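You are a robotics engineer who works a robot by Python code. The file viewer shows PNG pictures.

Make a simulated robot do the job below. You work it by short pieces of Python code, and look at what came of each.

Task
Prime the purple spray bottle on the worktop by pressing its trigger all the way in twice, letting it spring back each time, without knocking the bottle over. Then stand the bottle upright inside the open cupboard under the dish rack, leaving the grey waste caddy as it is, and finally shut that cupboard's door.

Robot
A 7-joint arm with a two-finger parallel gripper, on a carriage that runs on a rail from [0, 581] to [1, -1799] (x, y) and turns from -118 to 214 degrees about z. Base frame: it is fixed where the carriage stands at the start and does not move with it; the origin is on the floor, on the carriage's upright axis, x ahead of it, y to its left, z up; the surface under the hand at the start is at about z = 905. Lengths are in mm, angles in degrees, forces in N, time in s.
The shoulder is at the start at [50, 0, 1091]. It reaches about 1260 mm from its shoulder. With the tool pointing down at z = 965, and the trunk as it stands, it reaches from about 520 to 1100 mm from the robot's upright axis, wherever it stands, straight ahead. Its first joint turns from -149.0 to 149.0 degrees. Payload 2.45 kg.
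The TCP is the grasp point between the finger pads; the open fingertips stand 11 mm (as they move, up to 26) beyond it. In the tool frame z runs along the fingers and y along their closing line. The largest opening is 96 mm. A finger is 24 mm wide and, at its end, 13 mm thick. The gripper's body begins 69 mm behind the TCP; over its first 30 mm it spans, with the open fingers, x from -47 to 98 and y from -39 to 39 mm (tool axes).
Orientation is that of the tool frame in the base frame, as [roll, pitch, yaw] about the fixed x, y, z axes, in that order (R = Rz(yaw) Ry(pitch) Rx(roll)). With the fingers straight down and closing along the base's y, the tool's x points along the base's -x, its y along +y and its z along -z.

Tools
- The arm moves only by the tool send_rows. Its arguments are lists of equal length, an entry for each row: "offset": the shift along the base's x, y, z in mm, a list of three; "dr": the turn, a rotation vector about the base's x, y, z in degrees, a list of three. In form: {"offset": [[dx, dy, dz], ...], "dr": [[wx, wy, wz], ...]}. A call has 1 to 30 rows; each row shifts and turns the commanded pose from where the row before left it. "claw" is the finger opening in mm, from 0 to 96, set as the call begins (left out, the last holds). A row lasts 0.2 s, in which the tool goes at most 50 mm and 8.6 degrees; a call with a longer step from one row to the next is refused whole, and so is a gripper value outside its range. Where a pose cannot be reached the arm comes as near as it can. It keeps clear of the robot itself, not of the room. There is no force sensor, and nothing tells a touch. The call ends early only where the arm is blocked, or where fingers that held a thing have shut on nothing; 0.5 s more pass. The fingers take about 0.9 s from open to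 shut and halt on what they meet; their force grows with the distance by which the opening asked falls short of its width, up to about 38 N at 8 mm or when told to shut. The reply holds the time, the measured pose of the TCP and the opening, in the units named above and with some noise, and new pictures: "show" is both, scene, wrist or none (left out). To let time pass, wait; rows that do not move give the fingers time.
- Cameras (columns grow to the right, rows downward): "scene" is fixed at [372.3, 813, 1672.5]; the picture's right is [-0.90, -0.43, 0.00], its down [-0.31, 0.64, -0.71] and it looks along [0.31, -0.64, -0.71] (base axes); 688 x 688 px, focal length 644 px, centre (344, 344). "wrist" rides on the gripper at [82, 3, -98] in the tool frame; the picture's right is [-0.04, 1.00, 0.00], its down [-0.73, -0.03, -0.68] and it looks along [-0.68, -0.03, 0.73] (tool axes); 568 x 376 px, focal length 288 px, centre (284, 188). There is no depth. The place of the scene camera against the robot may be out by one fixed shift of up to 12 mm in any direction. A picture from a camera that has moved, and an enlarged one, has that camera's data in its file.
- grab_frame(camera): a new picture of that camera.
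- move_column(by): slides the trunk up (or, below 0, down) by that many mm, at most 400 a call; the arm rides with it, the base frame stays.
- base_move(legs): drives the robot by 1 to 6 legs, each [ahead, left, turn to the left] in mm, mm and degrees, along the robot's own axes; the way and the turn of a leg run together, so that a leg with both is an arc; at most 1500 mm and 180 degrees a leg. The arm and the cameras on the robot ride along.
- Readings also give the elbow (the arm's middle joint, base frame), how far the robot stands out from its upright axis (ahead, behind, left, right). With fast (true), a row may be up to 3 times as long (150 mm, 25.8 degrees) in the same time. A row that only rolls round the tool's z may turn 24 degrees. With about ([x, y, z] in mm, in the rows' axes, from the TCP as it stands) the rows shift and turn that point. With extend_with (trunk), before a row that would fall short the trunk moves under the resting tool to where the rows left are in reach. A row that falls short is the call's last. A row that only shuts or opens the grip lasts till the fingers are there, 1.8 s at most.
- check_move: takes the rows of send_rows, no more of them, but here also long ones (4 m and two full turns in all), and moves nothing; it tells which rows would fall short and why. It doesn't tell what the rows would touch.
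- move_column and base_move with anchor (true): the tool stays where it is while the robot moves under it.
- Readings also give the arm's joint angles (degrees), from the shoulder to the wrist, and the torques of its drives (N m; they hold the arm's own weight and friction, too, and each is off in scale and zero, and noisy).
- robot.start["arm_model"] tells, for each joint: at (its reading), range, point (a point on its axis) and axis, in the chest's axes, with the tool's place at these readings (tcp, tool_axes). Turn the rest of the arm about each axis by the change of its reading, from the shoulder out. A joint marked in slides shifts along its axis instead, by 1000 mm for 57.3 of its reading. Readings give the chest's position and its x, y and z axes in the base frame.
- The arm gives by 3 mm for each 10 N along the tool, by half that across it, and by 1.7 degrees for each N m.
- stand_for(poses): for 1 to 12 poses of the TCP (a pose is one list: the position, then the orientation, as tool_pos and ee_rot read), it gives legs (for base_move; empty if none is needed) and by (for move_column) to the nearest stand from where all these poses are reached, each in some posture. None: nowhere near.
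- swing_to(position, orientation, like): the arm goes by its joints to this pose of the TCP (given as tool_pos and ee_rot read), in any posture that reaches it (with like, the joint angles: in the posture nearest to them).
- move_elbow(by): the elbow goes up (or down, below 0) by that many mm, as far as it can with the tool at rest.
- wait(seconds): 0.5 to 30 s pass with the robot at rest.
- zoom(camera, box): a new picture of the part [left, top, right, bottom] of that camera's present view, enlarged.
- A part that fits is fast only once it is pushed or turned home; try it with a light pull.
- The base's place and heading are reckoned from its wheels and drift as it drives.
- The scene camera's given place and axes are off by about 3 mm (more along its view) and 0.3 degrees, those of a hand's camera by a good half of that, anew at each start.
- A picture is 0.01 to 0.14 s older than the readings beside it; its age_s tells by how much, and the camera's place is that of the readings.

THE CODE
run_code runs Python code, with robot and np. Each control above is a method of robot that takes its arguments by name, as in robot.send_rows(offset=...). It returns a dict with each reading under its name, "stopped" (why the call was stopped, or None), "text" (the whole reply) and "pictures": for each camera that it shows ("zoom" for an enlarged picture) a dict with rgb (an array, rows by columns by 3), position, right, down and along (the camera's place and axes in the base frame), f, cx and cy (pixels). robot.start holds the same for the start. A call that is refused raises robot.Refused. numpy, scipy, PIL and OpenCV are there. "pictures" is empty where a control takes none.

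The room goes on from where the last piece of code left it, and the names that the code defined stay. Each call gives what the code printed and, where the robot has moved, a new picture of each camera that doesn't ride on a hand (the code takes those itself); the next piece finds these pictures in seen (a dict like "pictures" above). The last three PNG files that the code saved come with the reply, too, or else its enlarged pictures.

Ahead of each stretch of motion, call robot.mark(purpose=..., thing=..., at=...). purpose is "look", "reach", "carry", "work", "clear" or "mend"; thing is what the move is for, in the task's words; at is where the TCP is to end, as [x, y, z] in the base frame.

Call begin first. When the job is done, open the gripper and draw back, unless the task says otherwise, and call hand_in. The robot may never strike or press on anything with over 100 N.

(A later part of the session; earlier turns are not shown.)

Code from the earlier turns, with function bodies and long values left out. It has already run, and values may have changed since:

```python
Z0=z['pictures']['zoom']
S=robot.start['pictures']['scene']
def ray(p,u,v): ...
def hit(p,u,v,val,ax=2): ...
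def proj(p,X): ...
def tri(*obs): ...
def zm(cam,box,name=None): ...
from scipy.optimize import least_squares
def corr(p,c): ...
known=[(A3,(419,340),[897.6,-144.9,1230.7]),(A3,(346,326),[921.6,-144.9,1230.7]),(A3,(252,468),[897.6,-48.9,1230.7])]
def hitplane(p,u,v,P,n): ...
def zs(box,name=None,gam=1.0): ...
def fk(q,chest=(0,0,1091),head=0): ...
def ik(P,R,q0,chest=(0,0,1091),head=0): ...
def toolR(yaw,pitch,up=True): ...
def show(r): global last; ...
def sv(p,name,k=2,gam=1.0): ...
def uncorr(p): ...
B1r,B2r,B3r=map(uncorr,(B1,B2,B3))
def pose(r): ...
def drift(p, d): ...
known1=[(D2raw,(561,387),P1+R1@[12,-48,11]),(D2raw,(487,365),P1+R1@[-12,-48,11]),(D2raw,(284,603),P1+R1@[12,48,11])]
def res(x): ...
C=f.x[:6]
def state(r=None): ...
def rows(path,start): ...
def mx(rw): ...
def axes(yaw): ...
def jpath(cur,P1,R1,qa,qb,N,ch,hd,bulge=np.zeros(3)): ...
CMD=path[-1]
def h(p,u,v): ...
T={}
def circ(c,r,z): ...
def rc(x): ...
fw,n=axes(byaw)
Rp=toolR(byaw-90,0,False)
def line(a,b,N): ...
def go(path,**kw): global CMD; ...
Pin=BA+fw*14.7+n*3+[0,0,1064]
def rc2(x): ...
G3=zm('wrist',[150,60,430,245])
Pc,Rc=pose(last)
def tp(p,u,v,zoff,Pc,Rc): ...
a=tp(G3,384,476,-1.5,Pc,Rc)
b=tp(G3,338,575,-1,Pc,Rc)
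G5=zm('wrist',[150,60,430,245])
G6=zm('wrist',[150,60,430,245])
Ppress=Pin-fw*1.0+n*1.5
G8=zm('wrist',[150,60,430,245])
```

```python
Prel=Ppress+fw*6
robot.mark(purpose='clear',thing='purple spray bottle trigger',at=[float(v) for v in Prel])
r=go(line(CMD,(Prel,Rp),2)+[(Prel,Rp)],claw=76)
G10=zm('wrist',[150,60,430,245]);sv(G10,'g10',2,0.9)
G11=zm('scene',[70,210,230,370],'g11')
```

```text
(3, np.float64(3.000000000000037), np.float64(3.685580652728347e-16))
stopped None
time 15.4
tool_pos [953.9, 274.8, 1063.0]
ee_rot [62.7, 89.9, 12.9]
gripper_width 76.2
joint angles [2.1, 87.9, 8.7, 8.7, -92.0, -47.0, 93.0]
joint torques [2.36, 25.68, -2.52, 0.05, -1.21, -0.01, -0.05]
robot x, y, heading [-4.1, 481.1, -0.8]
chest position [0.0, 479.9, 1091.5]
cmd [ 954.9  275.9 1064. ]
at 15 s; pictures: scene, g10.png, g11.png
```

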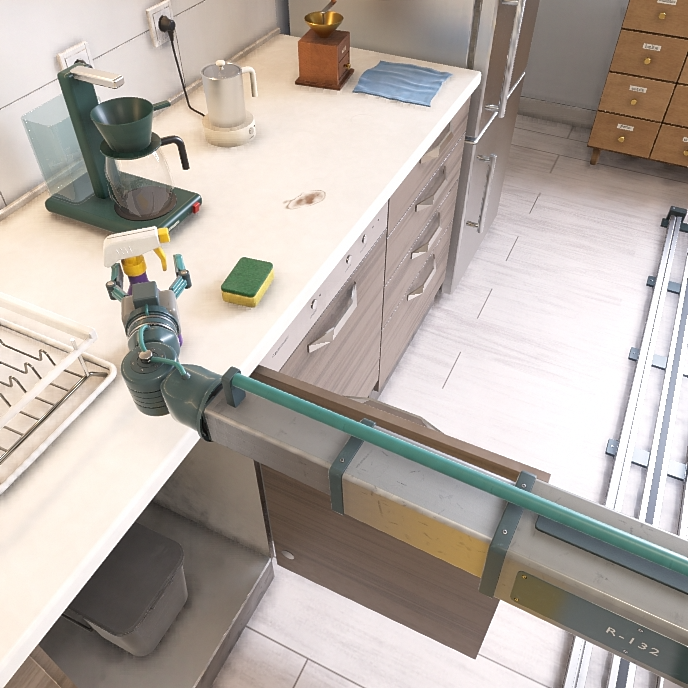

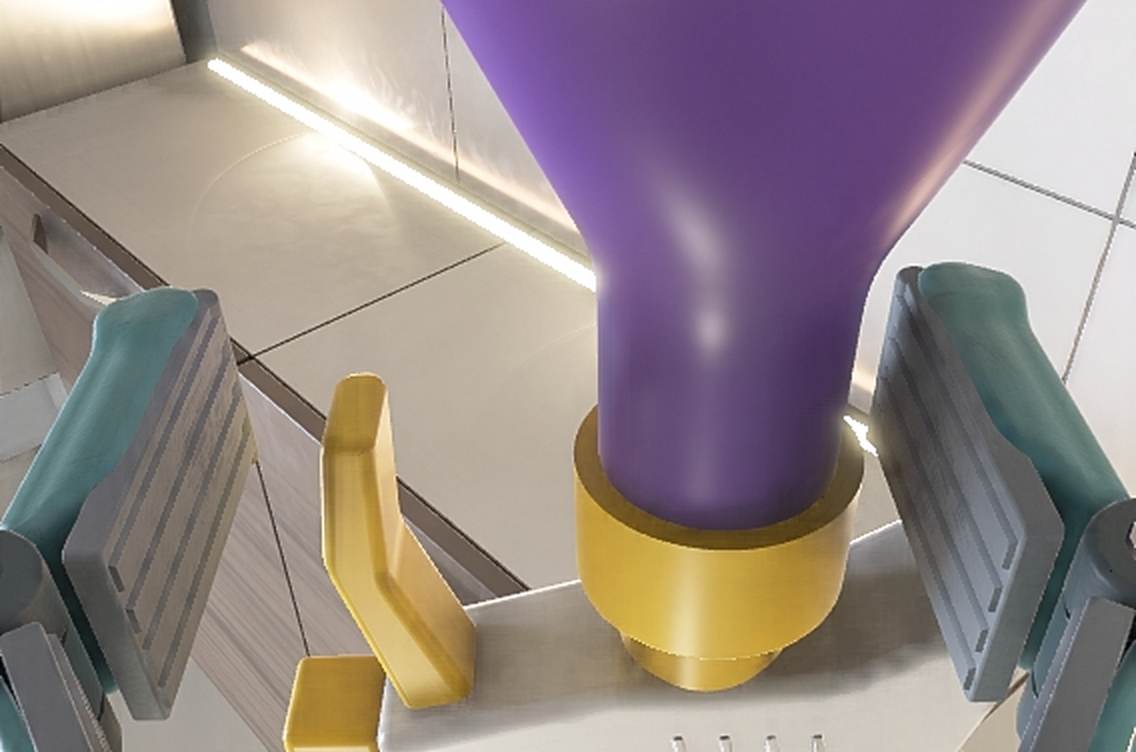

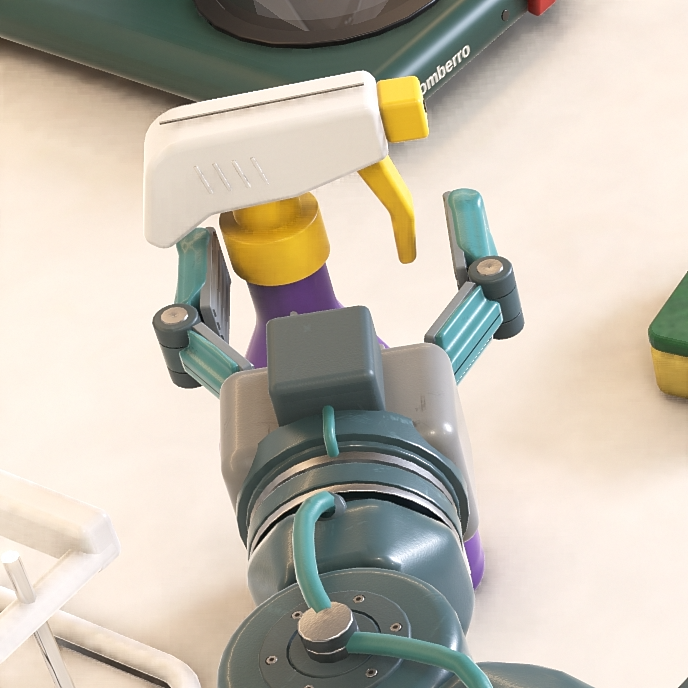

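```python
obs=[(G10,0,[(574,455),(588,498),(640,535),(715,549),(800,533),(852,490),(864,455),(847,416),(598,404)]),(G10,1,[(580,585),(625,638),(710,660),(790,638),(840,585)])]
f=least_squares(lambda x:rc2([x[0],x[1],1066.3]),[973,285],diff_step=1e-4);print(f.x,np.round(f.fun,1))
BA=np.r_[f.x,0]
for p,a,b in [(Z0,(157,123),(360,89)),(G11,(160,122),(364,85))]:
    A_=hit(corr(p,C),*a,1131);B_=hit(corr(p,C),*b,1131);print(A_,B_,np.degrees(np.arctan2(*(A_-B_)[1::-1])))
byaw=41.3;fw,n=axes(byaw)
def sdf(X):
    Q=np.c_[(X-BA)@fw,(X-BA)@n,X[:,2]]
    def box(lo,hi):
        d=np.maximum(np.array(lo)-Q,Q-np.array(hi));return np.linalg.norm(np.maximum(d,0),axis=1)+np.minimum(d.max(1),0)
    return np.min([box([-39,-13,1086],[44,13,1131]),box([44,-9,1110],[63,9,1130]),box([31,-6,1061],[47,6,1110]),box([-16.5,-16.5,1040],[16.5,16.5,1086]),box([-43,-27,905],[43,27,1020])],axis=0)
def handpts(w):
    tip=26-15*(w/96)**2.6
    a=[[x,s*(w/2+t),z] for x in(-12,0,12) for s in(-1,1) for t in(0,13) for z in np.linspace(tip,tip-45,7)]
    a+=[[x,s*(w/2+24),tip-48] for x in(-14,14) for s in(-1,1)]
    a+=[[x,y,z] for x in(-47,-20,0,25,50,75,100) for y in(-39,-20,0,20,39) for z in(-69,-100)]
    return np.array(a)
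from scipy.interpolate import PchipInterpolator
def spl(keys,ts):
    I=PchipInterpolator(ts,np.array([np.r_[k[0],k[1],k[2]] for k in keys]))
    return [(v[:3],toolR(v[3],v[4],False)) for v in I(np.arange(ts[0]+1,ts[-1]+1))]
PIT=55
Rg=toolR(byaw,PIT,False);Pg=BA+fw*3+[0,0,1117];Ppg=Pg-Rg[:,2]*58
keys=[(CMD[0],-49.7,0),(CMD[0]+n*48+fw*2+[0,0,1],-47,2),(BA+n*50+fw*27+[0,0,1130],-15,25),(BA+n*20+fw*37+[0,0,1165],20,46),(Ppg,byaw,PIT)]
path=spl(keys,[0,3,9,15,19])
qq,ch,hd=state()
for p,R in path:
    qq=ik(p,R,qq,ch,hd);print(p,round(sdf(handpts(76)@R.T+p).min(),1),qq)
rw=rows(path,CMD);print(mx(rw));print(robot.check_move(**rw)['text'])
carry=[(Pg,Rg),(np.array([850,320,1160]),toolR(5,PIT,False)),(np.array([735,350,1100]),toolR(-20,PIT,False)),(np.array([735,345,750]),toolR(-22,PIT,False)),(np.array([770,330,400]),toolR(-22,PIT,False)),(np.array([960,285,328]),toolR(-22,PIT,False))]
for p,R in carry:
    qq=ik(p,R,qq,ch,hd);print(p,qq,fk(qq,ch,hd)[2][5])
print(robot.check_move(**rows(path+carry,CMD))['text'])
```

```text
[970.8 284.6] [5.2 1.5 3.5 1.6 1.2 3.8 0.5 0.8 7.6 2.6 1.2 0.1 5.3 1.7]
[ 987.7  303.6 1131. ] [ 940.1  260.6 1131. ] 42.11866661728246
[ 987.2  302.8 1131. ] [ 940.3  258.2 1131. ] 43.53143495340833
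[ 940.2  291.9 1064.1] 3.1 [  1.   88.    8.3   8.3 -91.5 -47.6  92.5]
[ 927.8  305.1 1064.5] 9.9 [  0.2  88.2   7.9   7.9 -90.3 -47.4  91.5]
[ 921.8  310.6 1065. ] 18.4 [  0.   88.5   7.6   7.6 -88.7 -46.2  90.2]
[ 920.4  310.4 1069.2] 20.5 [  0.6  89.4   7.3   7.3 -84.9 -43.1  86.7]
[ 919.4  309.8 1079. ] 19.7 [  1.8  91.2   7.    7.  -76.6 -38.2  78.7]
[ 918.5  308.8 1092.3] 15.5 [  3.4  93.6   6.8   6.8 -62.5 -33.4  64.7]
[ 918.   307.5 1106.7] 5.9 [  5.5  96.3   6.6   6.6 -42.9 -30.9  44.8]
[ 917.6  306.  1120. ] -0.0 [  7.6  98.8   6.7   6.7 -22.6 -32.2  23.9]
[ 917.5  304.4 1130. ] -0.7 [  9.6 100.7   6.9   6.9  -7.2 -36.    7.8]
[ 918.1  301.6 1137.9] -1.4 [ 11.4 102.2   7.2   7.2   3.8 -41.   -4.3]
[ 919.5  297.1 1145.8] -2.9 [ 13.2 103.6   7.7   7.7  12.1 -47.1 -14. ]
[ 921.7  291.6 1153.2] 3.0 [ 14.8 104.7   8.3   8.3  18.2 -53.7 -22. ]
[ 924.3  285.7 1159.3] 8.7 [ 16.3 105.5   8.9   8.9  22.4 -60.2 -28.6]
[ 927.1  280.  1163.5] 12.5 [ 17.4 106.1   9.5   9.5  25.4 -66.3 -34.4]
[ 929.8  275.2 1165. ] 13.8 [ 18.3 106.4  10.1  10.1  27.5 -71.6 -39.6]
[ 932.7  271.2 1165. ] 15.7 [ 18.9 106.4  10.7  10.7  28.9 -76.4 -44.4]
[ 936.   267.5 1164.9] 19.3 [ 19.3 106.4  11.3  11.3  29.7 -80.8 -49. ]
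[ 939.6  264.  1164.8] 23.4 [ 19.6 106.4  11.8  11.8  30.2 -84.7 -53.5]
[ 943.6  260.7 1164.5] 27.7 [ 19.8 106.3  12.3  12.3  30.4 -88.3 -57.9]
(19, np.float64(21.7620853403963), np.float64(8.049607270213361))
every row is in reach
[ 968.5  282.7 1117. ] [ 17.8 103.1  12.4  12.4  29.9 -84.6 -57.9] [ 875.2  200.7 1294.4]
[ 850  320 1160] [ 13.3 109.4   8.    8.   11.1 -76.2 -18.5] [ 726.2  309.3 1337.4]
[ 735  350 1100] [  7.9 107.9   4.1   4.1  -6.7 -73.6  11.2] [ 618.3  392.6 1277.4]
[735 345 750] [  7.9  74.1   4.    4.  -11.7 -40.4  19.9] [619.8 391.6 927.4]
[770 330 400] [  8.8  50.    9.8   9.8 -24.6 -17.2  33.8] [654.8 376.6 577.4]
[960 285 328] [  9.7  54.1  15.4  15.4 -18.9 -20.6  27.2] [844.8 331.6 505.4]
every row is in reach
at 15 s; pictures: scene
```

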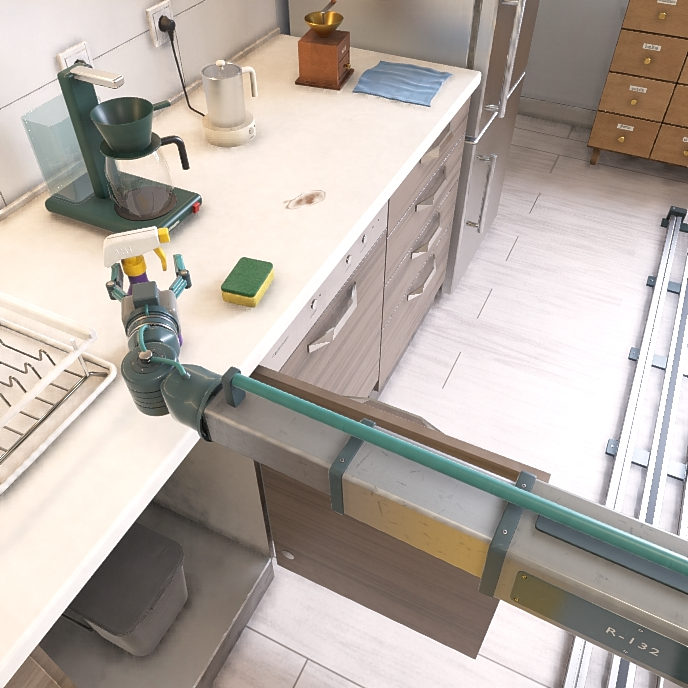

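```python
byaw=41.7;fw,n=axes(byaw)
Rg=toolR(byaw,PIT,False);Pg=BA+fw*3+[0,0,1117];Ppg=Pg-Rg[:,2]*62
keys=[(CMD[0],-49.7,0),(CMD[0]+n*52-fw*2+[0,0,1],-48,2),(BA+n*66+fw*22+[0,0,1150],-20,24),(BA+n*25+fw*35+[0,0,1178],16,46),(Ppg,byaw,PIT)]
path=spl(keys,[0,3,9,15,20])
qq,ch,hd=state();cl=[]
for p,R in path:
    qq=ik(p,R,qq,ch,hd);cl.append(sdf(handpts(76)@R.T+p).min());print(p,round(cl[-1],1),qq)
rw=rows(path,CMD);print(mx(rw))
if min(cl[2:])>15 and mx(rw)[2]<8.6:
    robot.mark(purpose='reach',thing='purple spray bottle',at=[float(v) for v in Pg])
    r=go(path,show='wrist');W3=r['pictures']['wrist'];sv(W3,'w3')
    H1=zm('scene',[60,150,280,370],'h1')
```

```text
[ 940.9  293.9 1064.1] 5.0 [  0.8  88.    8.3   8.3 -91.4 -47.9  92.4]
[ 928.9  309.  1064.5] 12.8 [ -0.3  88.2   7.9   7.9 -90.2 -48.3  91.5]
[ 921.8  316.  1065. ] 22.3 [ -0.6  88.5   7.7   7.7 -88.7 -47.8  90.2]
[ 918.6  317.1 1070.7] 25.9 [ -0.3  89.5   7.4   7.4 -85.1 -45.6  86.9]
[ 915.8  317.9 1084.4] 27.6 [  0.6  91.6   7.1   7.1 -77.6 -41.7  79.7]
[ 913.5  318.5 1102.7] 25.4 [  1.8  94.3   6.8   6.8 -65.7 -37.7  67.8]
[ 911.9  318.9 1122. ] 21.6 [  3.5  97.3   6.6   6.6 -49.7 -35.4  51.7]
[ 910.8  319.2 1138.9] 21.7 [  5.3 100.1   6.6   6.6 -32.6 -35.7  34.3]
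[ 910.5  319.3 1150. ] 22.5 [  7.  102.2   6.8   6.8 -18.3 -38.1  19.6]
[ 911.4  317.1 1156.9] 19.6 [  8.8 103.7   7.    7.   -6.5 -41.8   7.1]
[ 913.8  311.4 1163.5] 16.8 [ 10.9 105.    7.5   7.5   3.7 -47.   -4.2]
[ 917.1  303.5 1169.3] 19.1 [ 12.9 106.1   8.1   8.1  11.6 -53.1 -13.9]
[ 920.9  294.7 1173.9] 22.8 [ 14.8 106.8   8.7   8.7  17.4 -59.5 -21.9]
[ 924.7  286.5 1176.9] 25.4 [ 16.3 107.3   9.4   9.4  21.5 -65.5 -28.8]
[ 928.  280. 1178.] 26.2 [ 17.4 107.4  10.   10.   24.4 -70.6 -34.6]
[ 930.9  275.1 1177.8] 25.9 [ 18.2 107.4  10.5  10.5  26.5 -75.  -39.8]
[ 933.7  270.5 1176.8] 26.5 [ 18.8 107.4  11.1  11.1  28.  -79.1 -44.7]
[ 936.5  266.2 1175. ] 27.5 [ 19.3 107.2  11.5  11.5  29.  -82.8 -49.3]
[ 939.3  262.4 1172.1] 28.4 [ 19.7 106.9  12.   12.   29.9 -86.  -53.8]
[ 942.   259.  1167.8] 29.3 [ 20.  106.5  12.4  12.4  30.6 -88.8 -58.2]
(20, np.float64(22.844477198845297), np.float64(7.449785207222548))
(20, np.float64(22.844477198845297), np.float64(7.449785207222548))
stopped None
time 19.8
tool_pos [941.7, 256.1, 1166.4]
ee_rot [180.0, 34.7, -138.3]
gripper_width 76.2
joint angles [20.1, 106.5, 12.4, 12.4, 30.5, -89.0, -58.4]
joint torques [2.1, 28.33, 9.82, 10.17, 0.73, 0.42, -0.07]
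robot x, y, heading [-4.1, 481.1, -0.8]
chest position [0.0, 479.9, 1091.5]
cmd [ 942.   259.  1167.8]
at 20 s; pictures: scene, w3.png, h1.png
```

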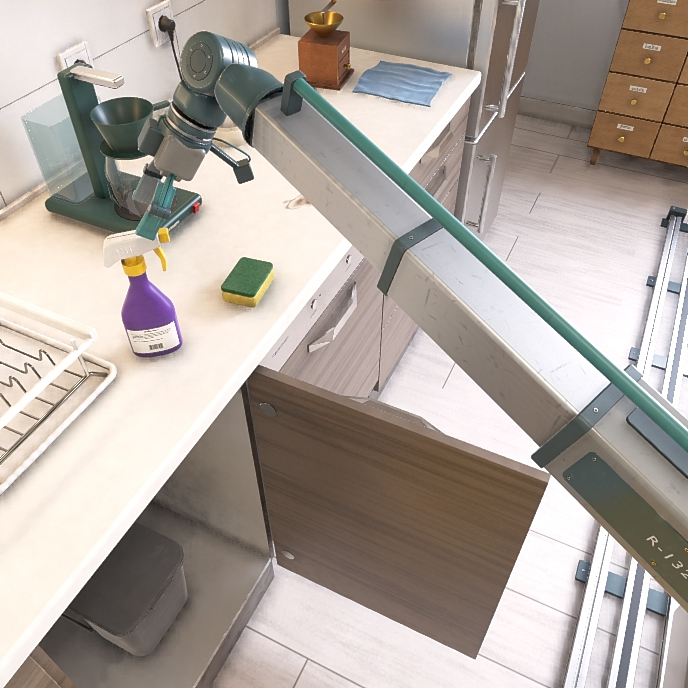

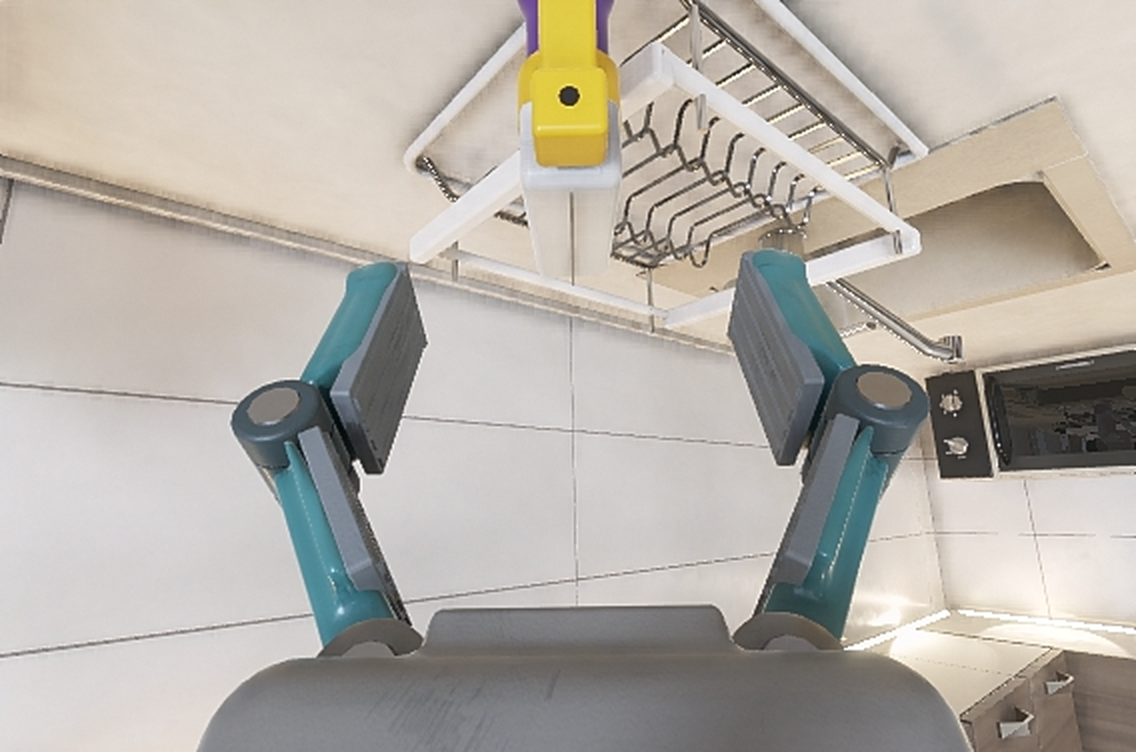

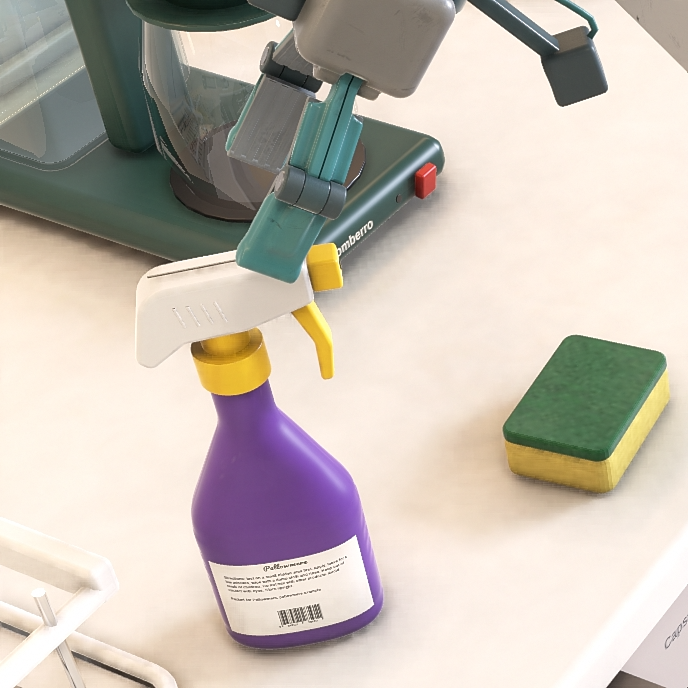

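```python
Pg2=Pg-fw*2+[0,0,0.5]
r=go(line(CMD,(Pg2,Rg),4),claw=46)
r=go([CMD],claw=12,show='wrist');W4=r['pictures']['wrist'];sv(W4,'w4')
H2=zm('scene',[60,150,280,370],'h2');RG=r
```

```text
(4, np.float64(15.691776368270794), np.float64(9.108928268905663e-15))
stopped None
time 21.1
tool_pos [971.1, 282.6, 1117.0]
ee_rot [180.0, 34.7, -138.3]
gripper_width 46.0
joint angles [17.8, 103.1, 12.6, 12.6, 29.9, -85.0, -58.2]
joint torques [1.43, 28.78, 7.06, 8.47, 0.65, 0.51, -0.06]
robot x, y, heading [-4.1, 481.1, -0.8]
chest position [-0.1, 479.9, 1091.5]
cmd [ 970.1  284.  1117.5]
(1, np.float64(0.0), np.float64(0.0))
stopped None
time 22.1
tool_pos [971.6, 282.8, 1116.8]
ee_rot [179.9, 34.7, -138.3]
gripper_width 24.0
joint angles [17.8, 103.1, 12.6, 12.6, 29.9, -85.0, -58.2]
joint torques [1.99, 29.35, 6.81, 7.64, 0.68, 0.34, -0.11]
robot x, y, heading [-4.1, 481.1, -0.8]
chest position [0.0, 479.9, 1091.5]
cmd [ 970.1  284.  1117.5]
at 22 s; pictures: scene, w4.png, h2.png
```

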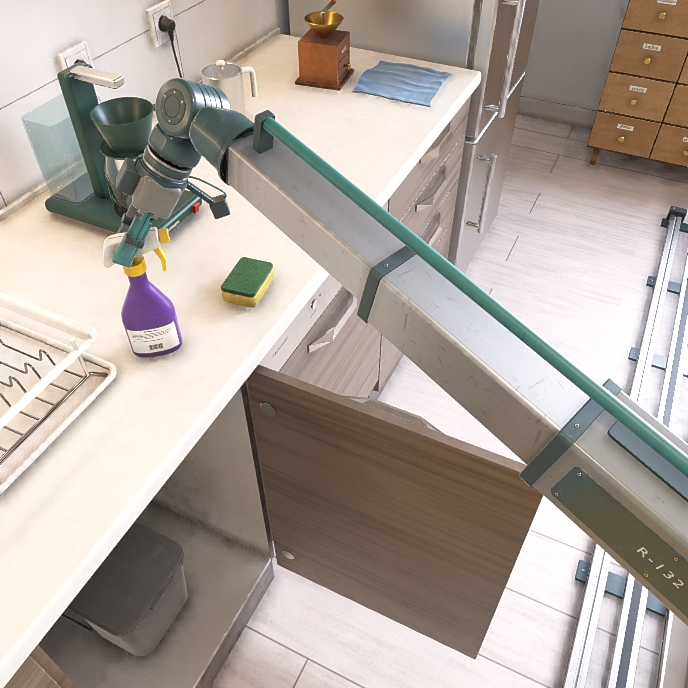

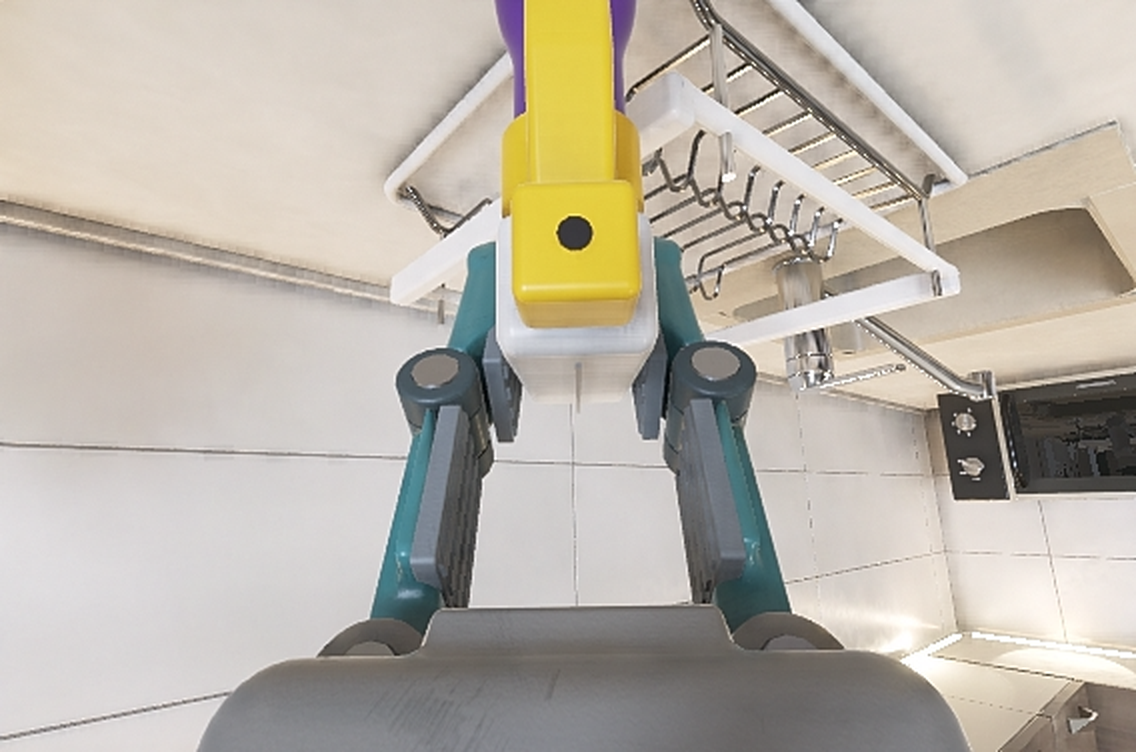

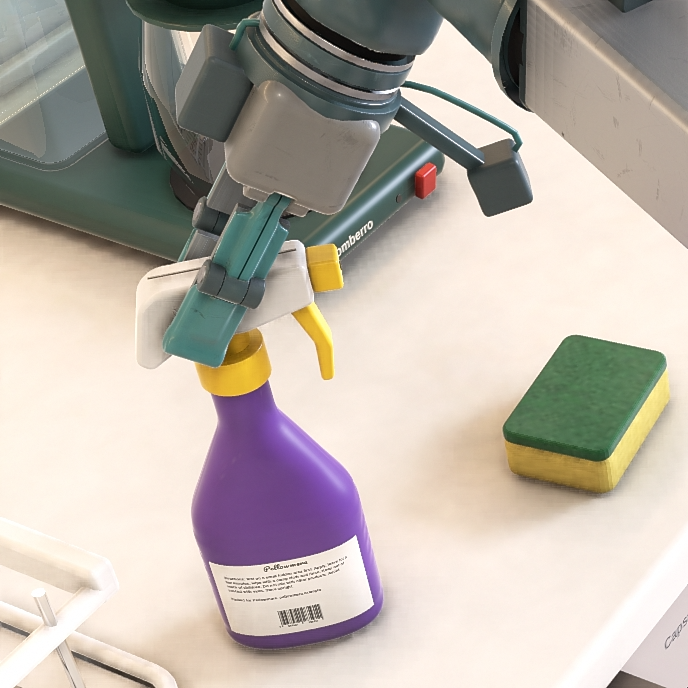

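```python
keys=[(CMD[0],byaw,PIT),([965,285,1148],38,PIT),([825,325,1170],5,PIT),([745,345,1138],-14,PIT),([730,345,1025],-22,PIT),([730,340,465],-22,PIT),([745,335,372],-22,PIT)]
path=spl(keys,[0,2,7,10,13,26,30])
for p,R in path: print(p)
rw=rows(path,CMD);print(mx(rw));t=robot.check_move(**rw)['text'];print(t)
if 'every row' in t and mx(rw)[1]<50:
    robot.mark(purpose='carry',thing='purple spray bottle',at=[960,285,329])
    r=go(path,show='wrist');W5=r['pictures']['wrist'];sv(W5,'w5',2,0.8)
```

```text
[ 968.6  284.3 1135.5]
[ 965.  285. 1148.]
[ 952.2  288.6 1155. ]
[ 925.8  296.2 1161.1]
[ 891.9  306.1 1165.8]
[ 856.3  316.4 1168.9]
[ 825.  325. 1170.]
[ 794.   333.4 1165.4]
[ 763.4  341.4 1153.7]
[ 745.  345. 1138.]
[ 737.4  345.  1110.1]
[ 732.   345.  1068.2]
[ 730.  345. 1025.]
[730.  345.  983.8]
[730.  344.9 940. ]
[730.  344.7 894.2]
[730.  344.4 847. ]
[730.  344.1 799.1]
[730.  343.8 751.1]
[730.  343.3 703.6]
[730.  342.9 657.2]
[730.  342.4 612.7]
[730.  341.8 570.5]
[730.  341.2 531.4]
[730.  340.6 496.1]
[730. 340. 465.]
[731.5 339.1 437.8]
[735.2 337.9 413.4]
[740.1 336.5 391.6]
[745. 335. 372.]
(30, np.float64(48.035212714898755), np.float64(7.844188856408895))
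every row is in reach
(30, np.float64(48.035212714898755), np.float64(7.844188856408895))
stopped None
time 28.7
tool_pos [745.5, 332.2, 370.3]
ee_rot [-179.7, 34.8, 158.3]
gripper_width 24.0
joint angles [9.0, 47.3, 9.8, 9.8, -28.7, -14.8, 37.7]
joint torques [1.59, 23.6, -30.87, -23.17, -0.24, 1.18, -0.07]
robot x, y, heading [-4.1, 481.1, -0.8]
chest position [0.3, 479.9, 1091.5]
cmd [745. 335. 372.]
at 29 s; pictures: scene, w5.png
```

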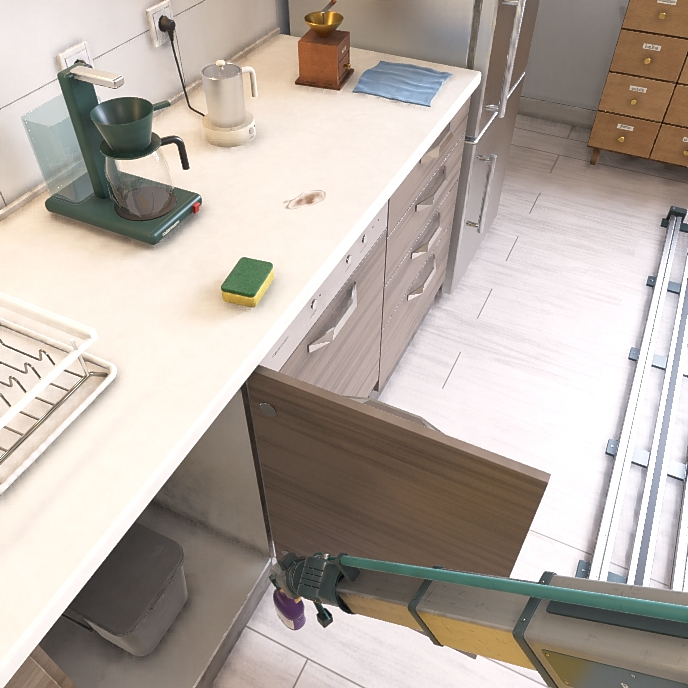

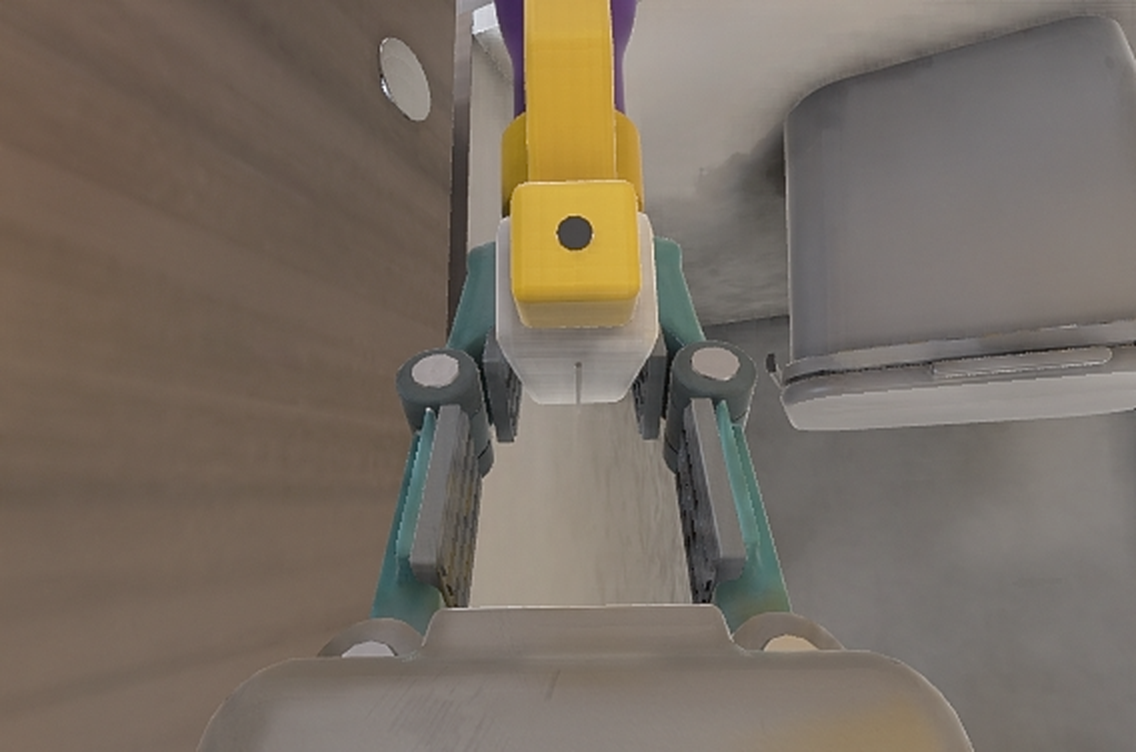

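```python
J1=zm('wrist',[170,0,280,73]);sv(J1,'j1',2,0.9)
J2=zm('wrist',[370,0,568,131]);sv(J2,'j2',2,0.9)
J3=zm('scene',[245,535,360,650]);sv(J3,'j3',1,0.7);R5=last
```

```text
at 29 s; pictures: j1.png, j2.png, j3.png
```

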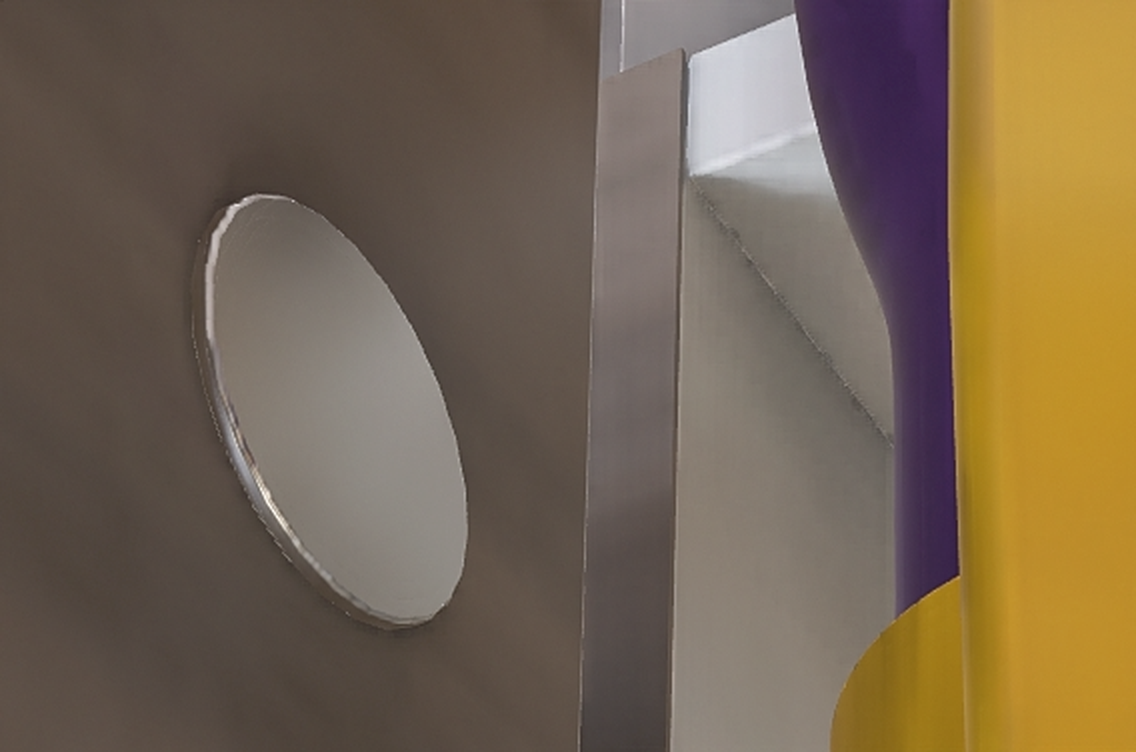

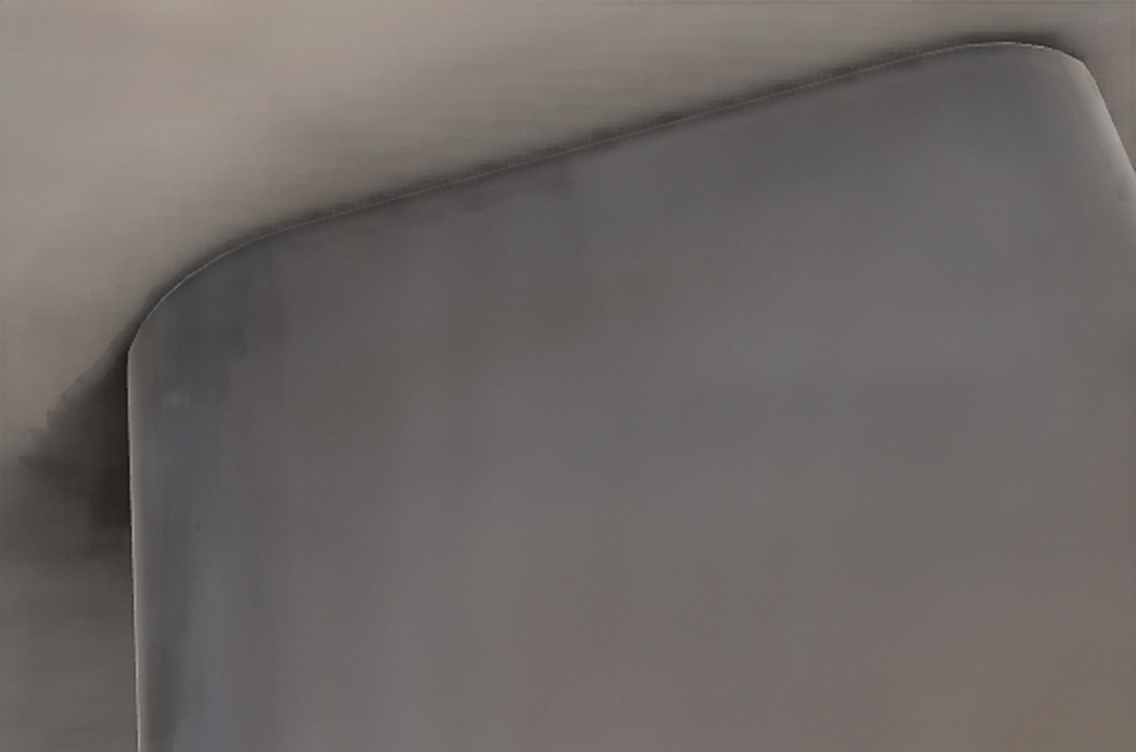

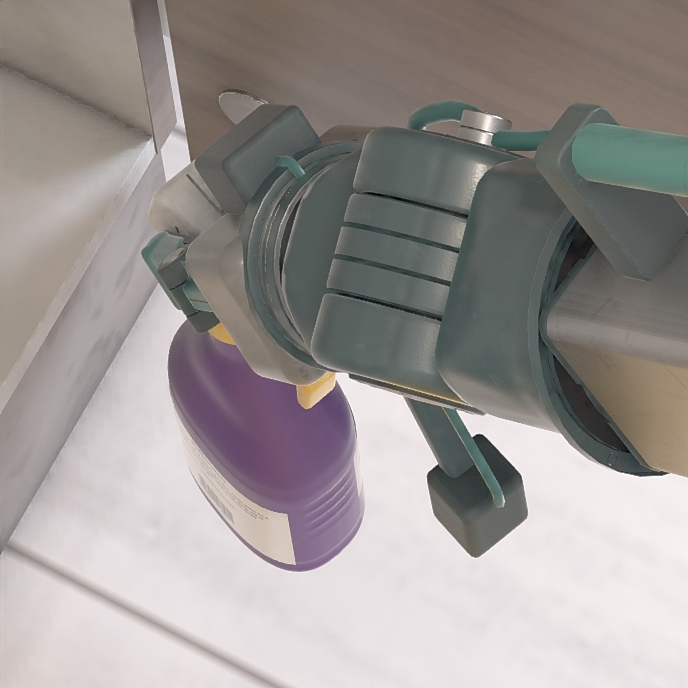

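```python
Pg_,Rg_=pose(RG);P5,R5m=pose(R5)
k2=known1+[(B3r,(172,282),T['rib4 top']),(B3r,(272,268),T['rib1 top']),(B3r,(199,330),T['rib4 bot']),(B3r,(299,317),T['rib1 bot'])]
prs=[((B1r,422,226),h(J1,691,177)),((B1r,426,244),h(J1,684,48)),((B1r,525,208),h(J1,338,410))]
def res(x):
    c=x[:6];r=[]
    for p,uv,X in k2: r+=list((proj(corr(p,c),X)-uv)/p['f']*900/1.2)
    for p,uv,X in known: r+=list((proj(corr(p,c),X)-uv)/p['f']*1085/4)
    for z,a,b in [(x[8],(359,535),(288,513)),(x[9],(375,603),(295,564))]:
        X=np.array([x[6],x[7],z]);r+=list((proj(corr(H2,c),X)-a)/H2['f']*1080/0.7)
        X5=P5+R5m@Rg_.T@(X-Pg_);r+=list((proj(corr(J3,c),X5)-b)/J3['f']*1500/1.5)
    r.append((x[9]-917)/4)
    for a,b in prs:
        o1,d1=ray(corr(a[0],c),*a[1:]);o2,d2=ray(*b);nn=np.cross(d1,d2);r.append((o1-o2)@nn/np.linalg.norm(nn)/2.5)
    return r+list(c[:3]/7.5)+list(c[3:]/[0.3,0.3,0.5])
f=least_squares(res,np.r_[C,935,272,966,917]);print(np.round(f.x,2).tolist(),f.fun)
C2=f.x[:6]
for c in (C,C2):
    for a,b in prs: print(tri((corr(a[0],c),*a[1:]),b))
    print('plinth foot',hit(corr(B1r,c),446,340,0))
    for z in (112,118,124): print(z,'caddy',hit(corr(B2r,c),551,462,z),hit(*h(J2,620,140),z),hit(*h(J2,129,355),z),'corner',hit(*h(J1,691,177),z),'wall',hit(*h(J1,893,445),z))
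```

```text
[-1.47, 2.68, -6.93, 0.33, 0.14, 0.27, 933.1, 271.96, 968.33, 919.71] [ 0.2  0.5 -0.3 -0.1  0.3 -1.1 -0.4  0.  -0.2  0.1  0.   0.4  0.1  0.2  0.   0.   0.1 -0.   0.3 -0.1 -0.5  0.2 -0.  -0.1  0.7  0.1  0.1 -0.3  0.7  0.5  0.2
 -0.1 -0.2  0.4 -0.9  1.1  0.5  0.5]
(array([866.9, 226.4, 141.7]), [1.0, 1.0])
(array([866.9, 225.5, 124.3]), [1.4, 1.4])
(array([809.1, 230.1, 216. ]), [1.9, 1.9])
plinth foot [876.1 214.7   0. ]
112 caddy [1003.6  465.9  112. ] [1039.2  491.1  112. ] [1073.5  381.5  112. ] corner [893.6 207.5 112. ] wall [945.1 207.1 112. ]
118 caddy [1001.2  467.3  118. ] [1030.8  488.9  118. ] [1064.4  381.5  118. ] corner [888.2 211.1 118. ] wall [938.6 210.7 118. ]
124 caddy [998.8 468.6 124. ] [1022.3  486.6  124. ] [1055.2  381.5  124. ] corner [882.8 214.7 124. ] wall [932.1 214.3 124. ]
(array([863.5, 226.8, 145.2]), [0.6, 0.6])
(array([863.3, 226.1, 128.3]), [0.2, 0.2])
(array([806.9, 229.7, 217.6]), [0.1, 0.1])
plinth foot [873.3 211.8   0. ]
112 caddy [999.1 464.8 112. ] [1039.2  491.1  112. ] [1073.5  381.5  112. ] corner [893.6 207.5 112. ] wall [945.1 207.1 112. ]
118 caddy [996.7 466.2 118. ] [1030.8  488.9  118. ] [1064.4  381.5  118. ] corner [888.2 211.1 118. ] wall [938.6 210.7 118. ]
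124 caddy [994.3 467.5 124. ] [1022.3  486.6  124. ] [1055.2  381.5  124. ] corner [882.8 214.7 124. ] wall [932.1 214.3 124. ]
at 29 s; pictures: none, as the robot has not moved
```

```python
C=C2
keys=[(CMD[0],-22,PIT),([810,324,394],-22,PIT),([915,303,392],-22,PIT),([950,296,373],-22,PIT)]
path=spl(keys,[0,3,7,10])
robot.mark(purpose='carry',thing='purple spray bottle',at=[950,296,356])
r=go(path,show='wrist');W6=r['pictures']['wrist'];sv(W6,'w6',2,0.8);R6=r
K1=zm('scene',[150,490,290,630]);sv(K1,'k1',1,0.7)
```

```text
(10, np.float64(30.254792271496044), np.float64(0.0))
stopped None
time 31.9
tool_pos [950.3, 293.3, 372.4]
ee_rot [180.0, 34.9, 158.1]
gripper_width 24.0
joint angles [9.3, 55.8, 14.4, 14.4, -17.7, -22.3, 26.1]
joint torques [2.65, 31.85, -26.13, -19.22, -0.21, 1.3, -0.1]
robot x, y, heading [-4.1, 481.1, -0.8]
chest position [0.4, 479.8, 1091.5]
cmd [950. 296. 373.]
at 32 s; pictures: scene, w6.png, k1.png
```

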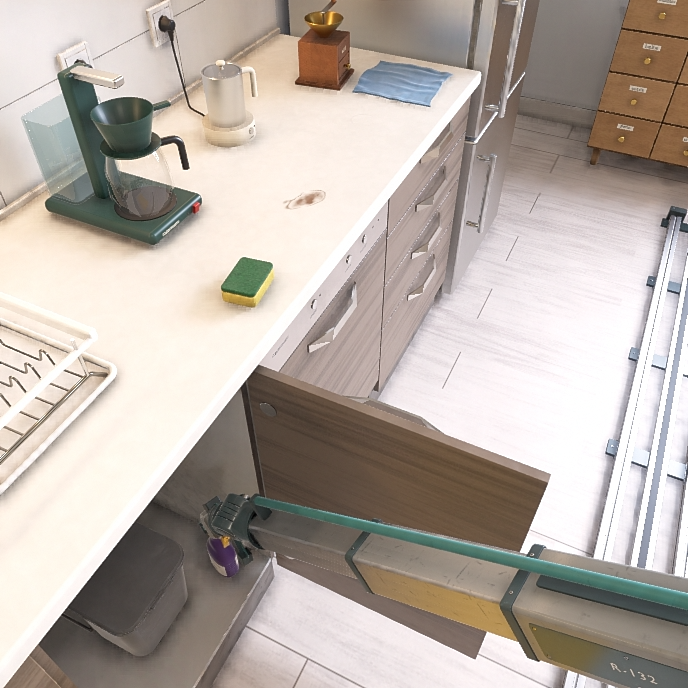

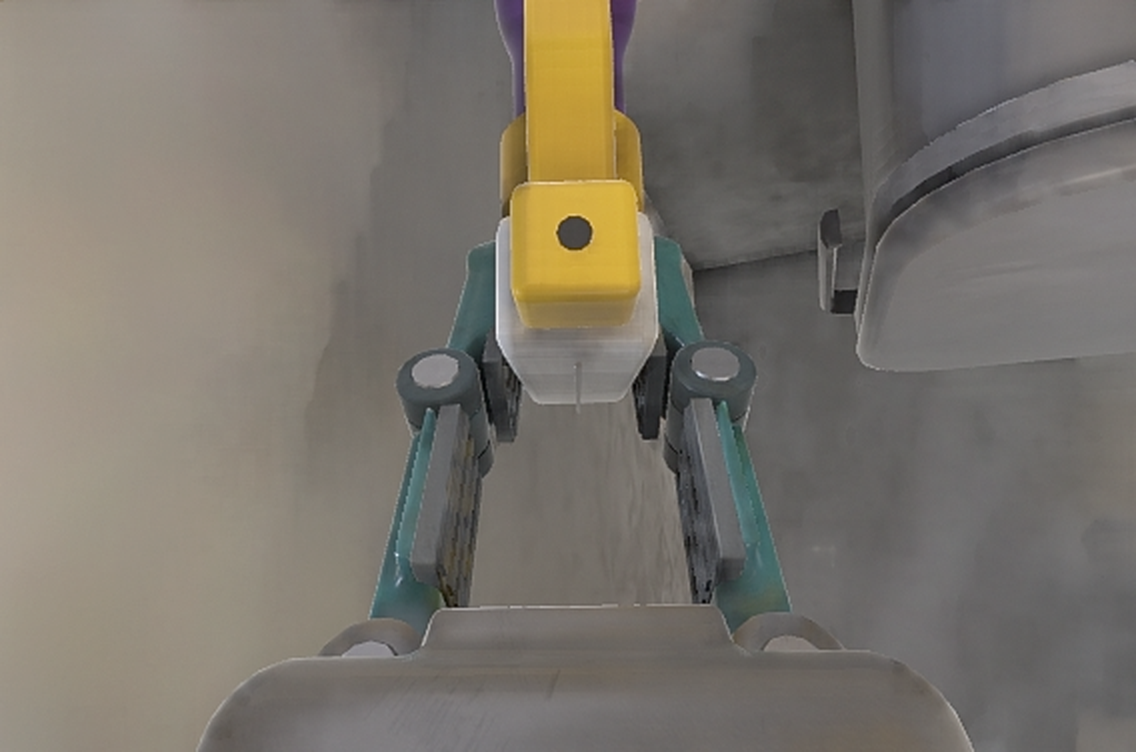

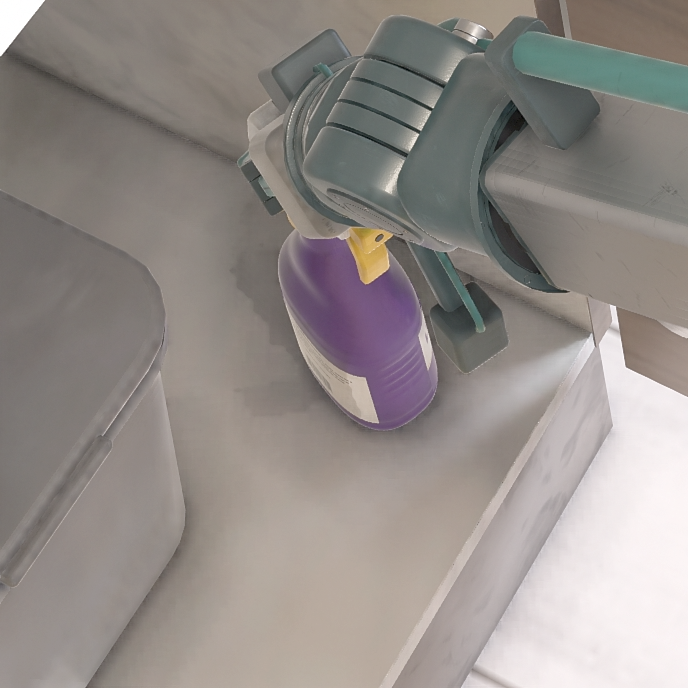

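```python
for z in (130,140,150): print(z,hit(*h(W5,745,320),z),hit(*h(W6,760,259),z))
Rq=CMD[1]
r=go([(np.array([950,296,z]),Rq) for z in (366.,361.,358.)])
for i in range(5):
    if r['joint torques'][5]<0.85 or r['stopped']: break
    r=go([(CMD[0]-[0,0,2.0],Rq)])
K2=zm('scene',[150,490,290,630]);sv(K2,'k2',1,0.7)
W7=robot.grab_frame(camera='wrist')['pictures']['wrist'];sv(W7,'w7',2,0.8)
```

```text
130 [1531.9  292.4  130. ] [1521.6  299.7  130. ]
140 [1498.8  295.7  140. ] [1496.9  301.3  140. ]
150 [1465.8  299.   150. ] [1472.2  302.8  150. ]
(3, np.float64(7.000000000000057), np.float64(0.0))
stopped None
time 32.9
tool_pos [948.7, 294.4, 358.7]
ee_rot [179.9, 35.1, 158.1]
gripper_width 24.0
joint angles [9.3, 55.1, 14.6, 14.6, -18.6, -21.6, 27.0]
joint torques [0.94, 26.99, -24.31, -17.6, -0.08, 0.85, -0.01]
robot x, y, heading [-4.1, 481.1, -0.8]
chest position [0.0, 479.9, 1091.6]
cmd [950. 296. 358.]
(1, np.float64(2.0), np.float64(0.0))
stopped None
time 33.3
tool_pos [948.6, 294.8, 358.8]
ee_rot [-179.9, 35.3, 158.3]
gripper_width 24.0
joint angles [9.2, 55.1, 14.6, 14.6, -18.9, -21.5, 27.4]
joint torques [0.69, 22.64, -22.37, -14.73, 0.08, 0.38, 0.02]
robot x, y, heading [-4.1, 481.1, -0.8]
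chest position [-0.2, 479.9, 1091.5]
cmd [950. 296. 356.]
at 33 s; pictures: scene, k2.png, w7.png
```

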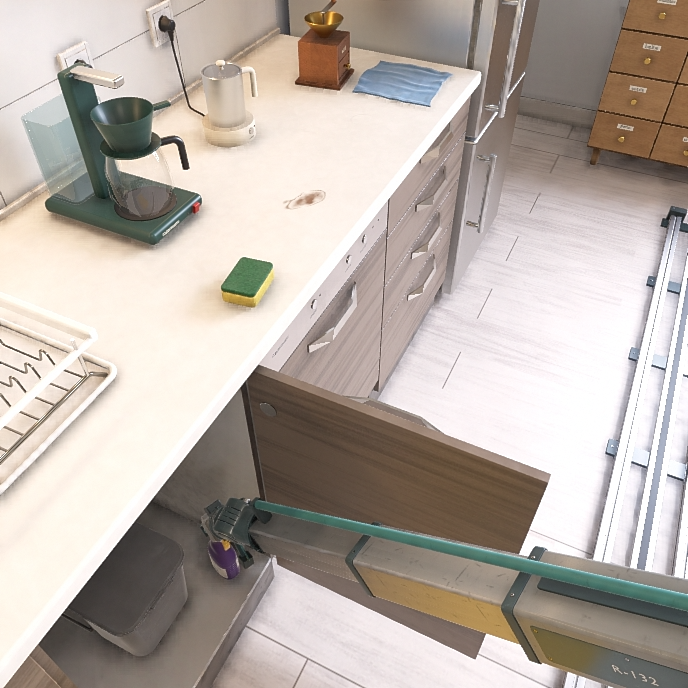

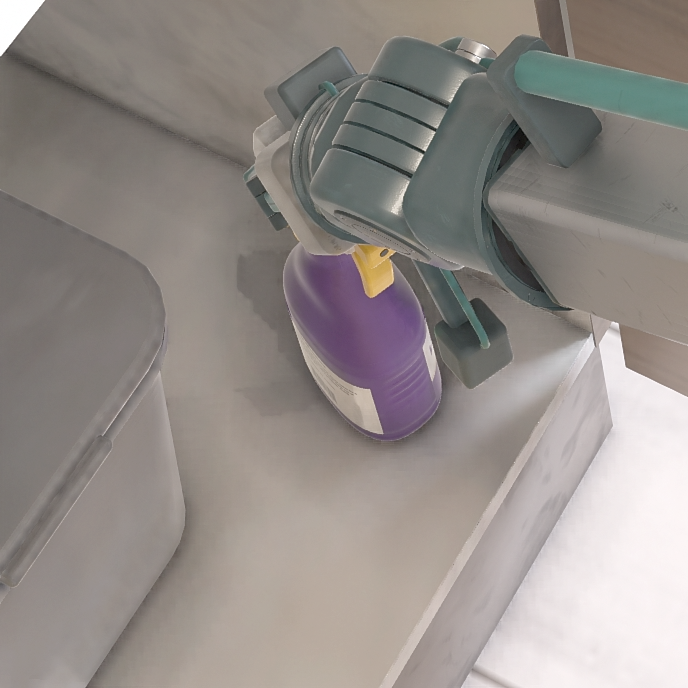

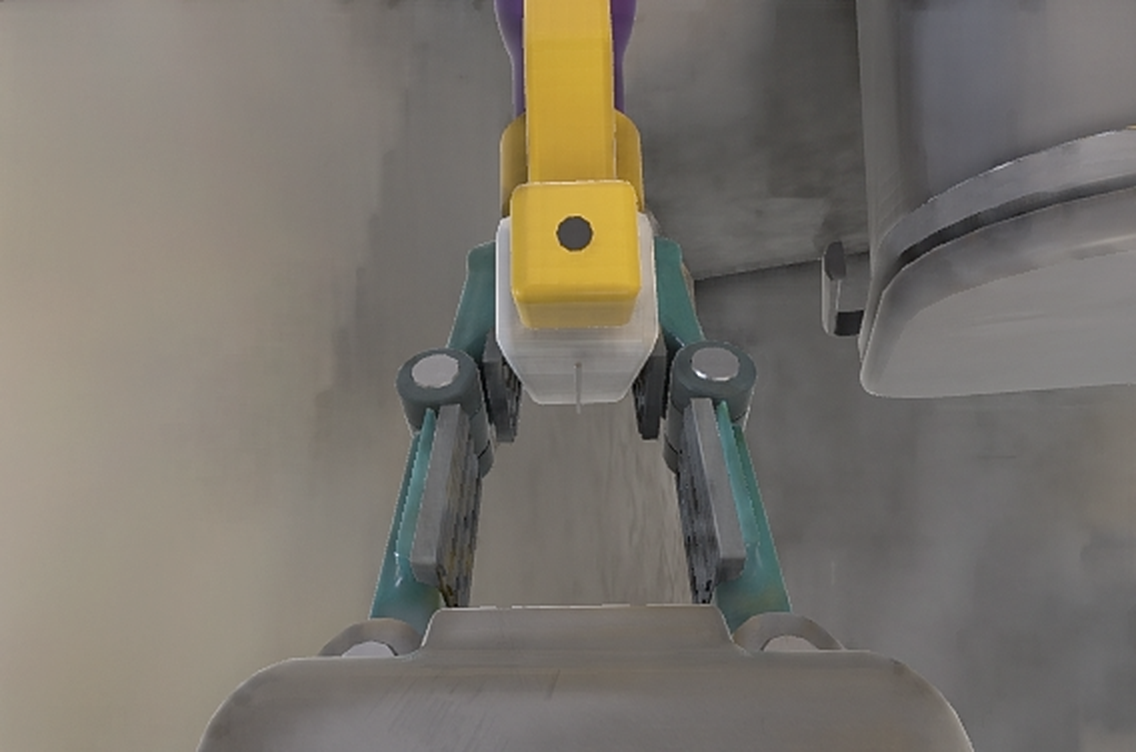

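```python
L1=zs([325,350,465,490],'l1');L2=zs([280,265,385,370],'l2')
for z in (858,862,866): print('door top',z,hit(corr(Za,C),266,251,z),hit(corr(Za,C),288,218,z),hit(corr(Zb,C),417,161,z),hit(corr(Zb,C),424,139,z))
print('door bottom',hit(corr(B1r,C),464,268,228,1),hit(corr(Zb,C),230,614,228,1))
print('edge',[hit(corr(S,C),*q,906) for q in [(0,663),(243,362),(464,92)]], 'under edge',hit(corr(Za,C),288,218,822,0),hit(corr(Za,C),0,582,822,0))
print('left wall',hit(corr(B2r,C),68,530,863,0),hit(corr(B2r,C),35,570,845,0))
print('floor front',hit(corr(B1r,C),422,226,146),hit(corr(B2r,C),630,687,146))
print('door hinge edge by wrist',hit(*h(W5,456,20),228,1),hit(*h(W5,448,320),228,1))
```

```text
door top 858 [827.5 227.2 858. ] [828.7 210.6 858. ] [329.  226.4 858. ] [328.9 210.2 858. ]
door top 862 [825.2 230.1 862. ] [826.5 213.6 862. ] [329.2 229.3 862. ] [329.1 213.2 862. ]
door top 866 [823. 233. 866.] [824.2 216.6 866. ] [329.4 232.2 866. ] [329.3 216.2 866. ]
door bottom [843.6 228.  128.2] [329.  228.  134.6]
edge [array([824.1, 760.1, 906. ]), array([826.8, 253.2, 906. ]), array([ 825.3, -847.8,  906. ])] under edge [822.  219.5 869.9] [822.  389.3 870.1]
left wall [863.  713.5 794.2] [845.  732.  826.9]
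floor front [863.1 226.6 146. ] [863.7 558.6 146. ]
door hinge edge by wrist [845.7 228.  151.6] [845.6 228.  317.8]
at 33 s; pictures: l1.png, l2.png
```

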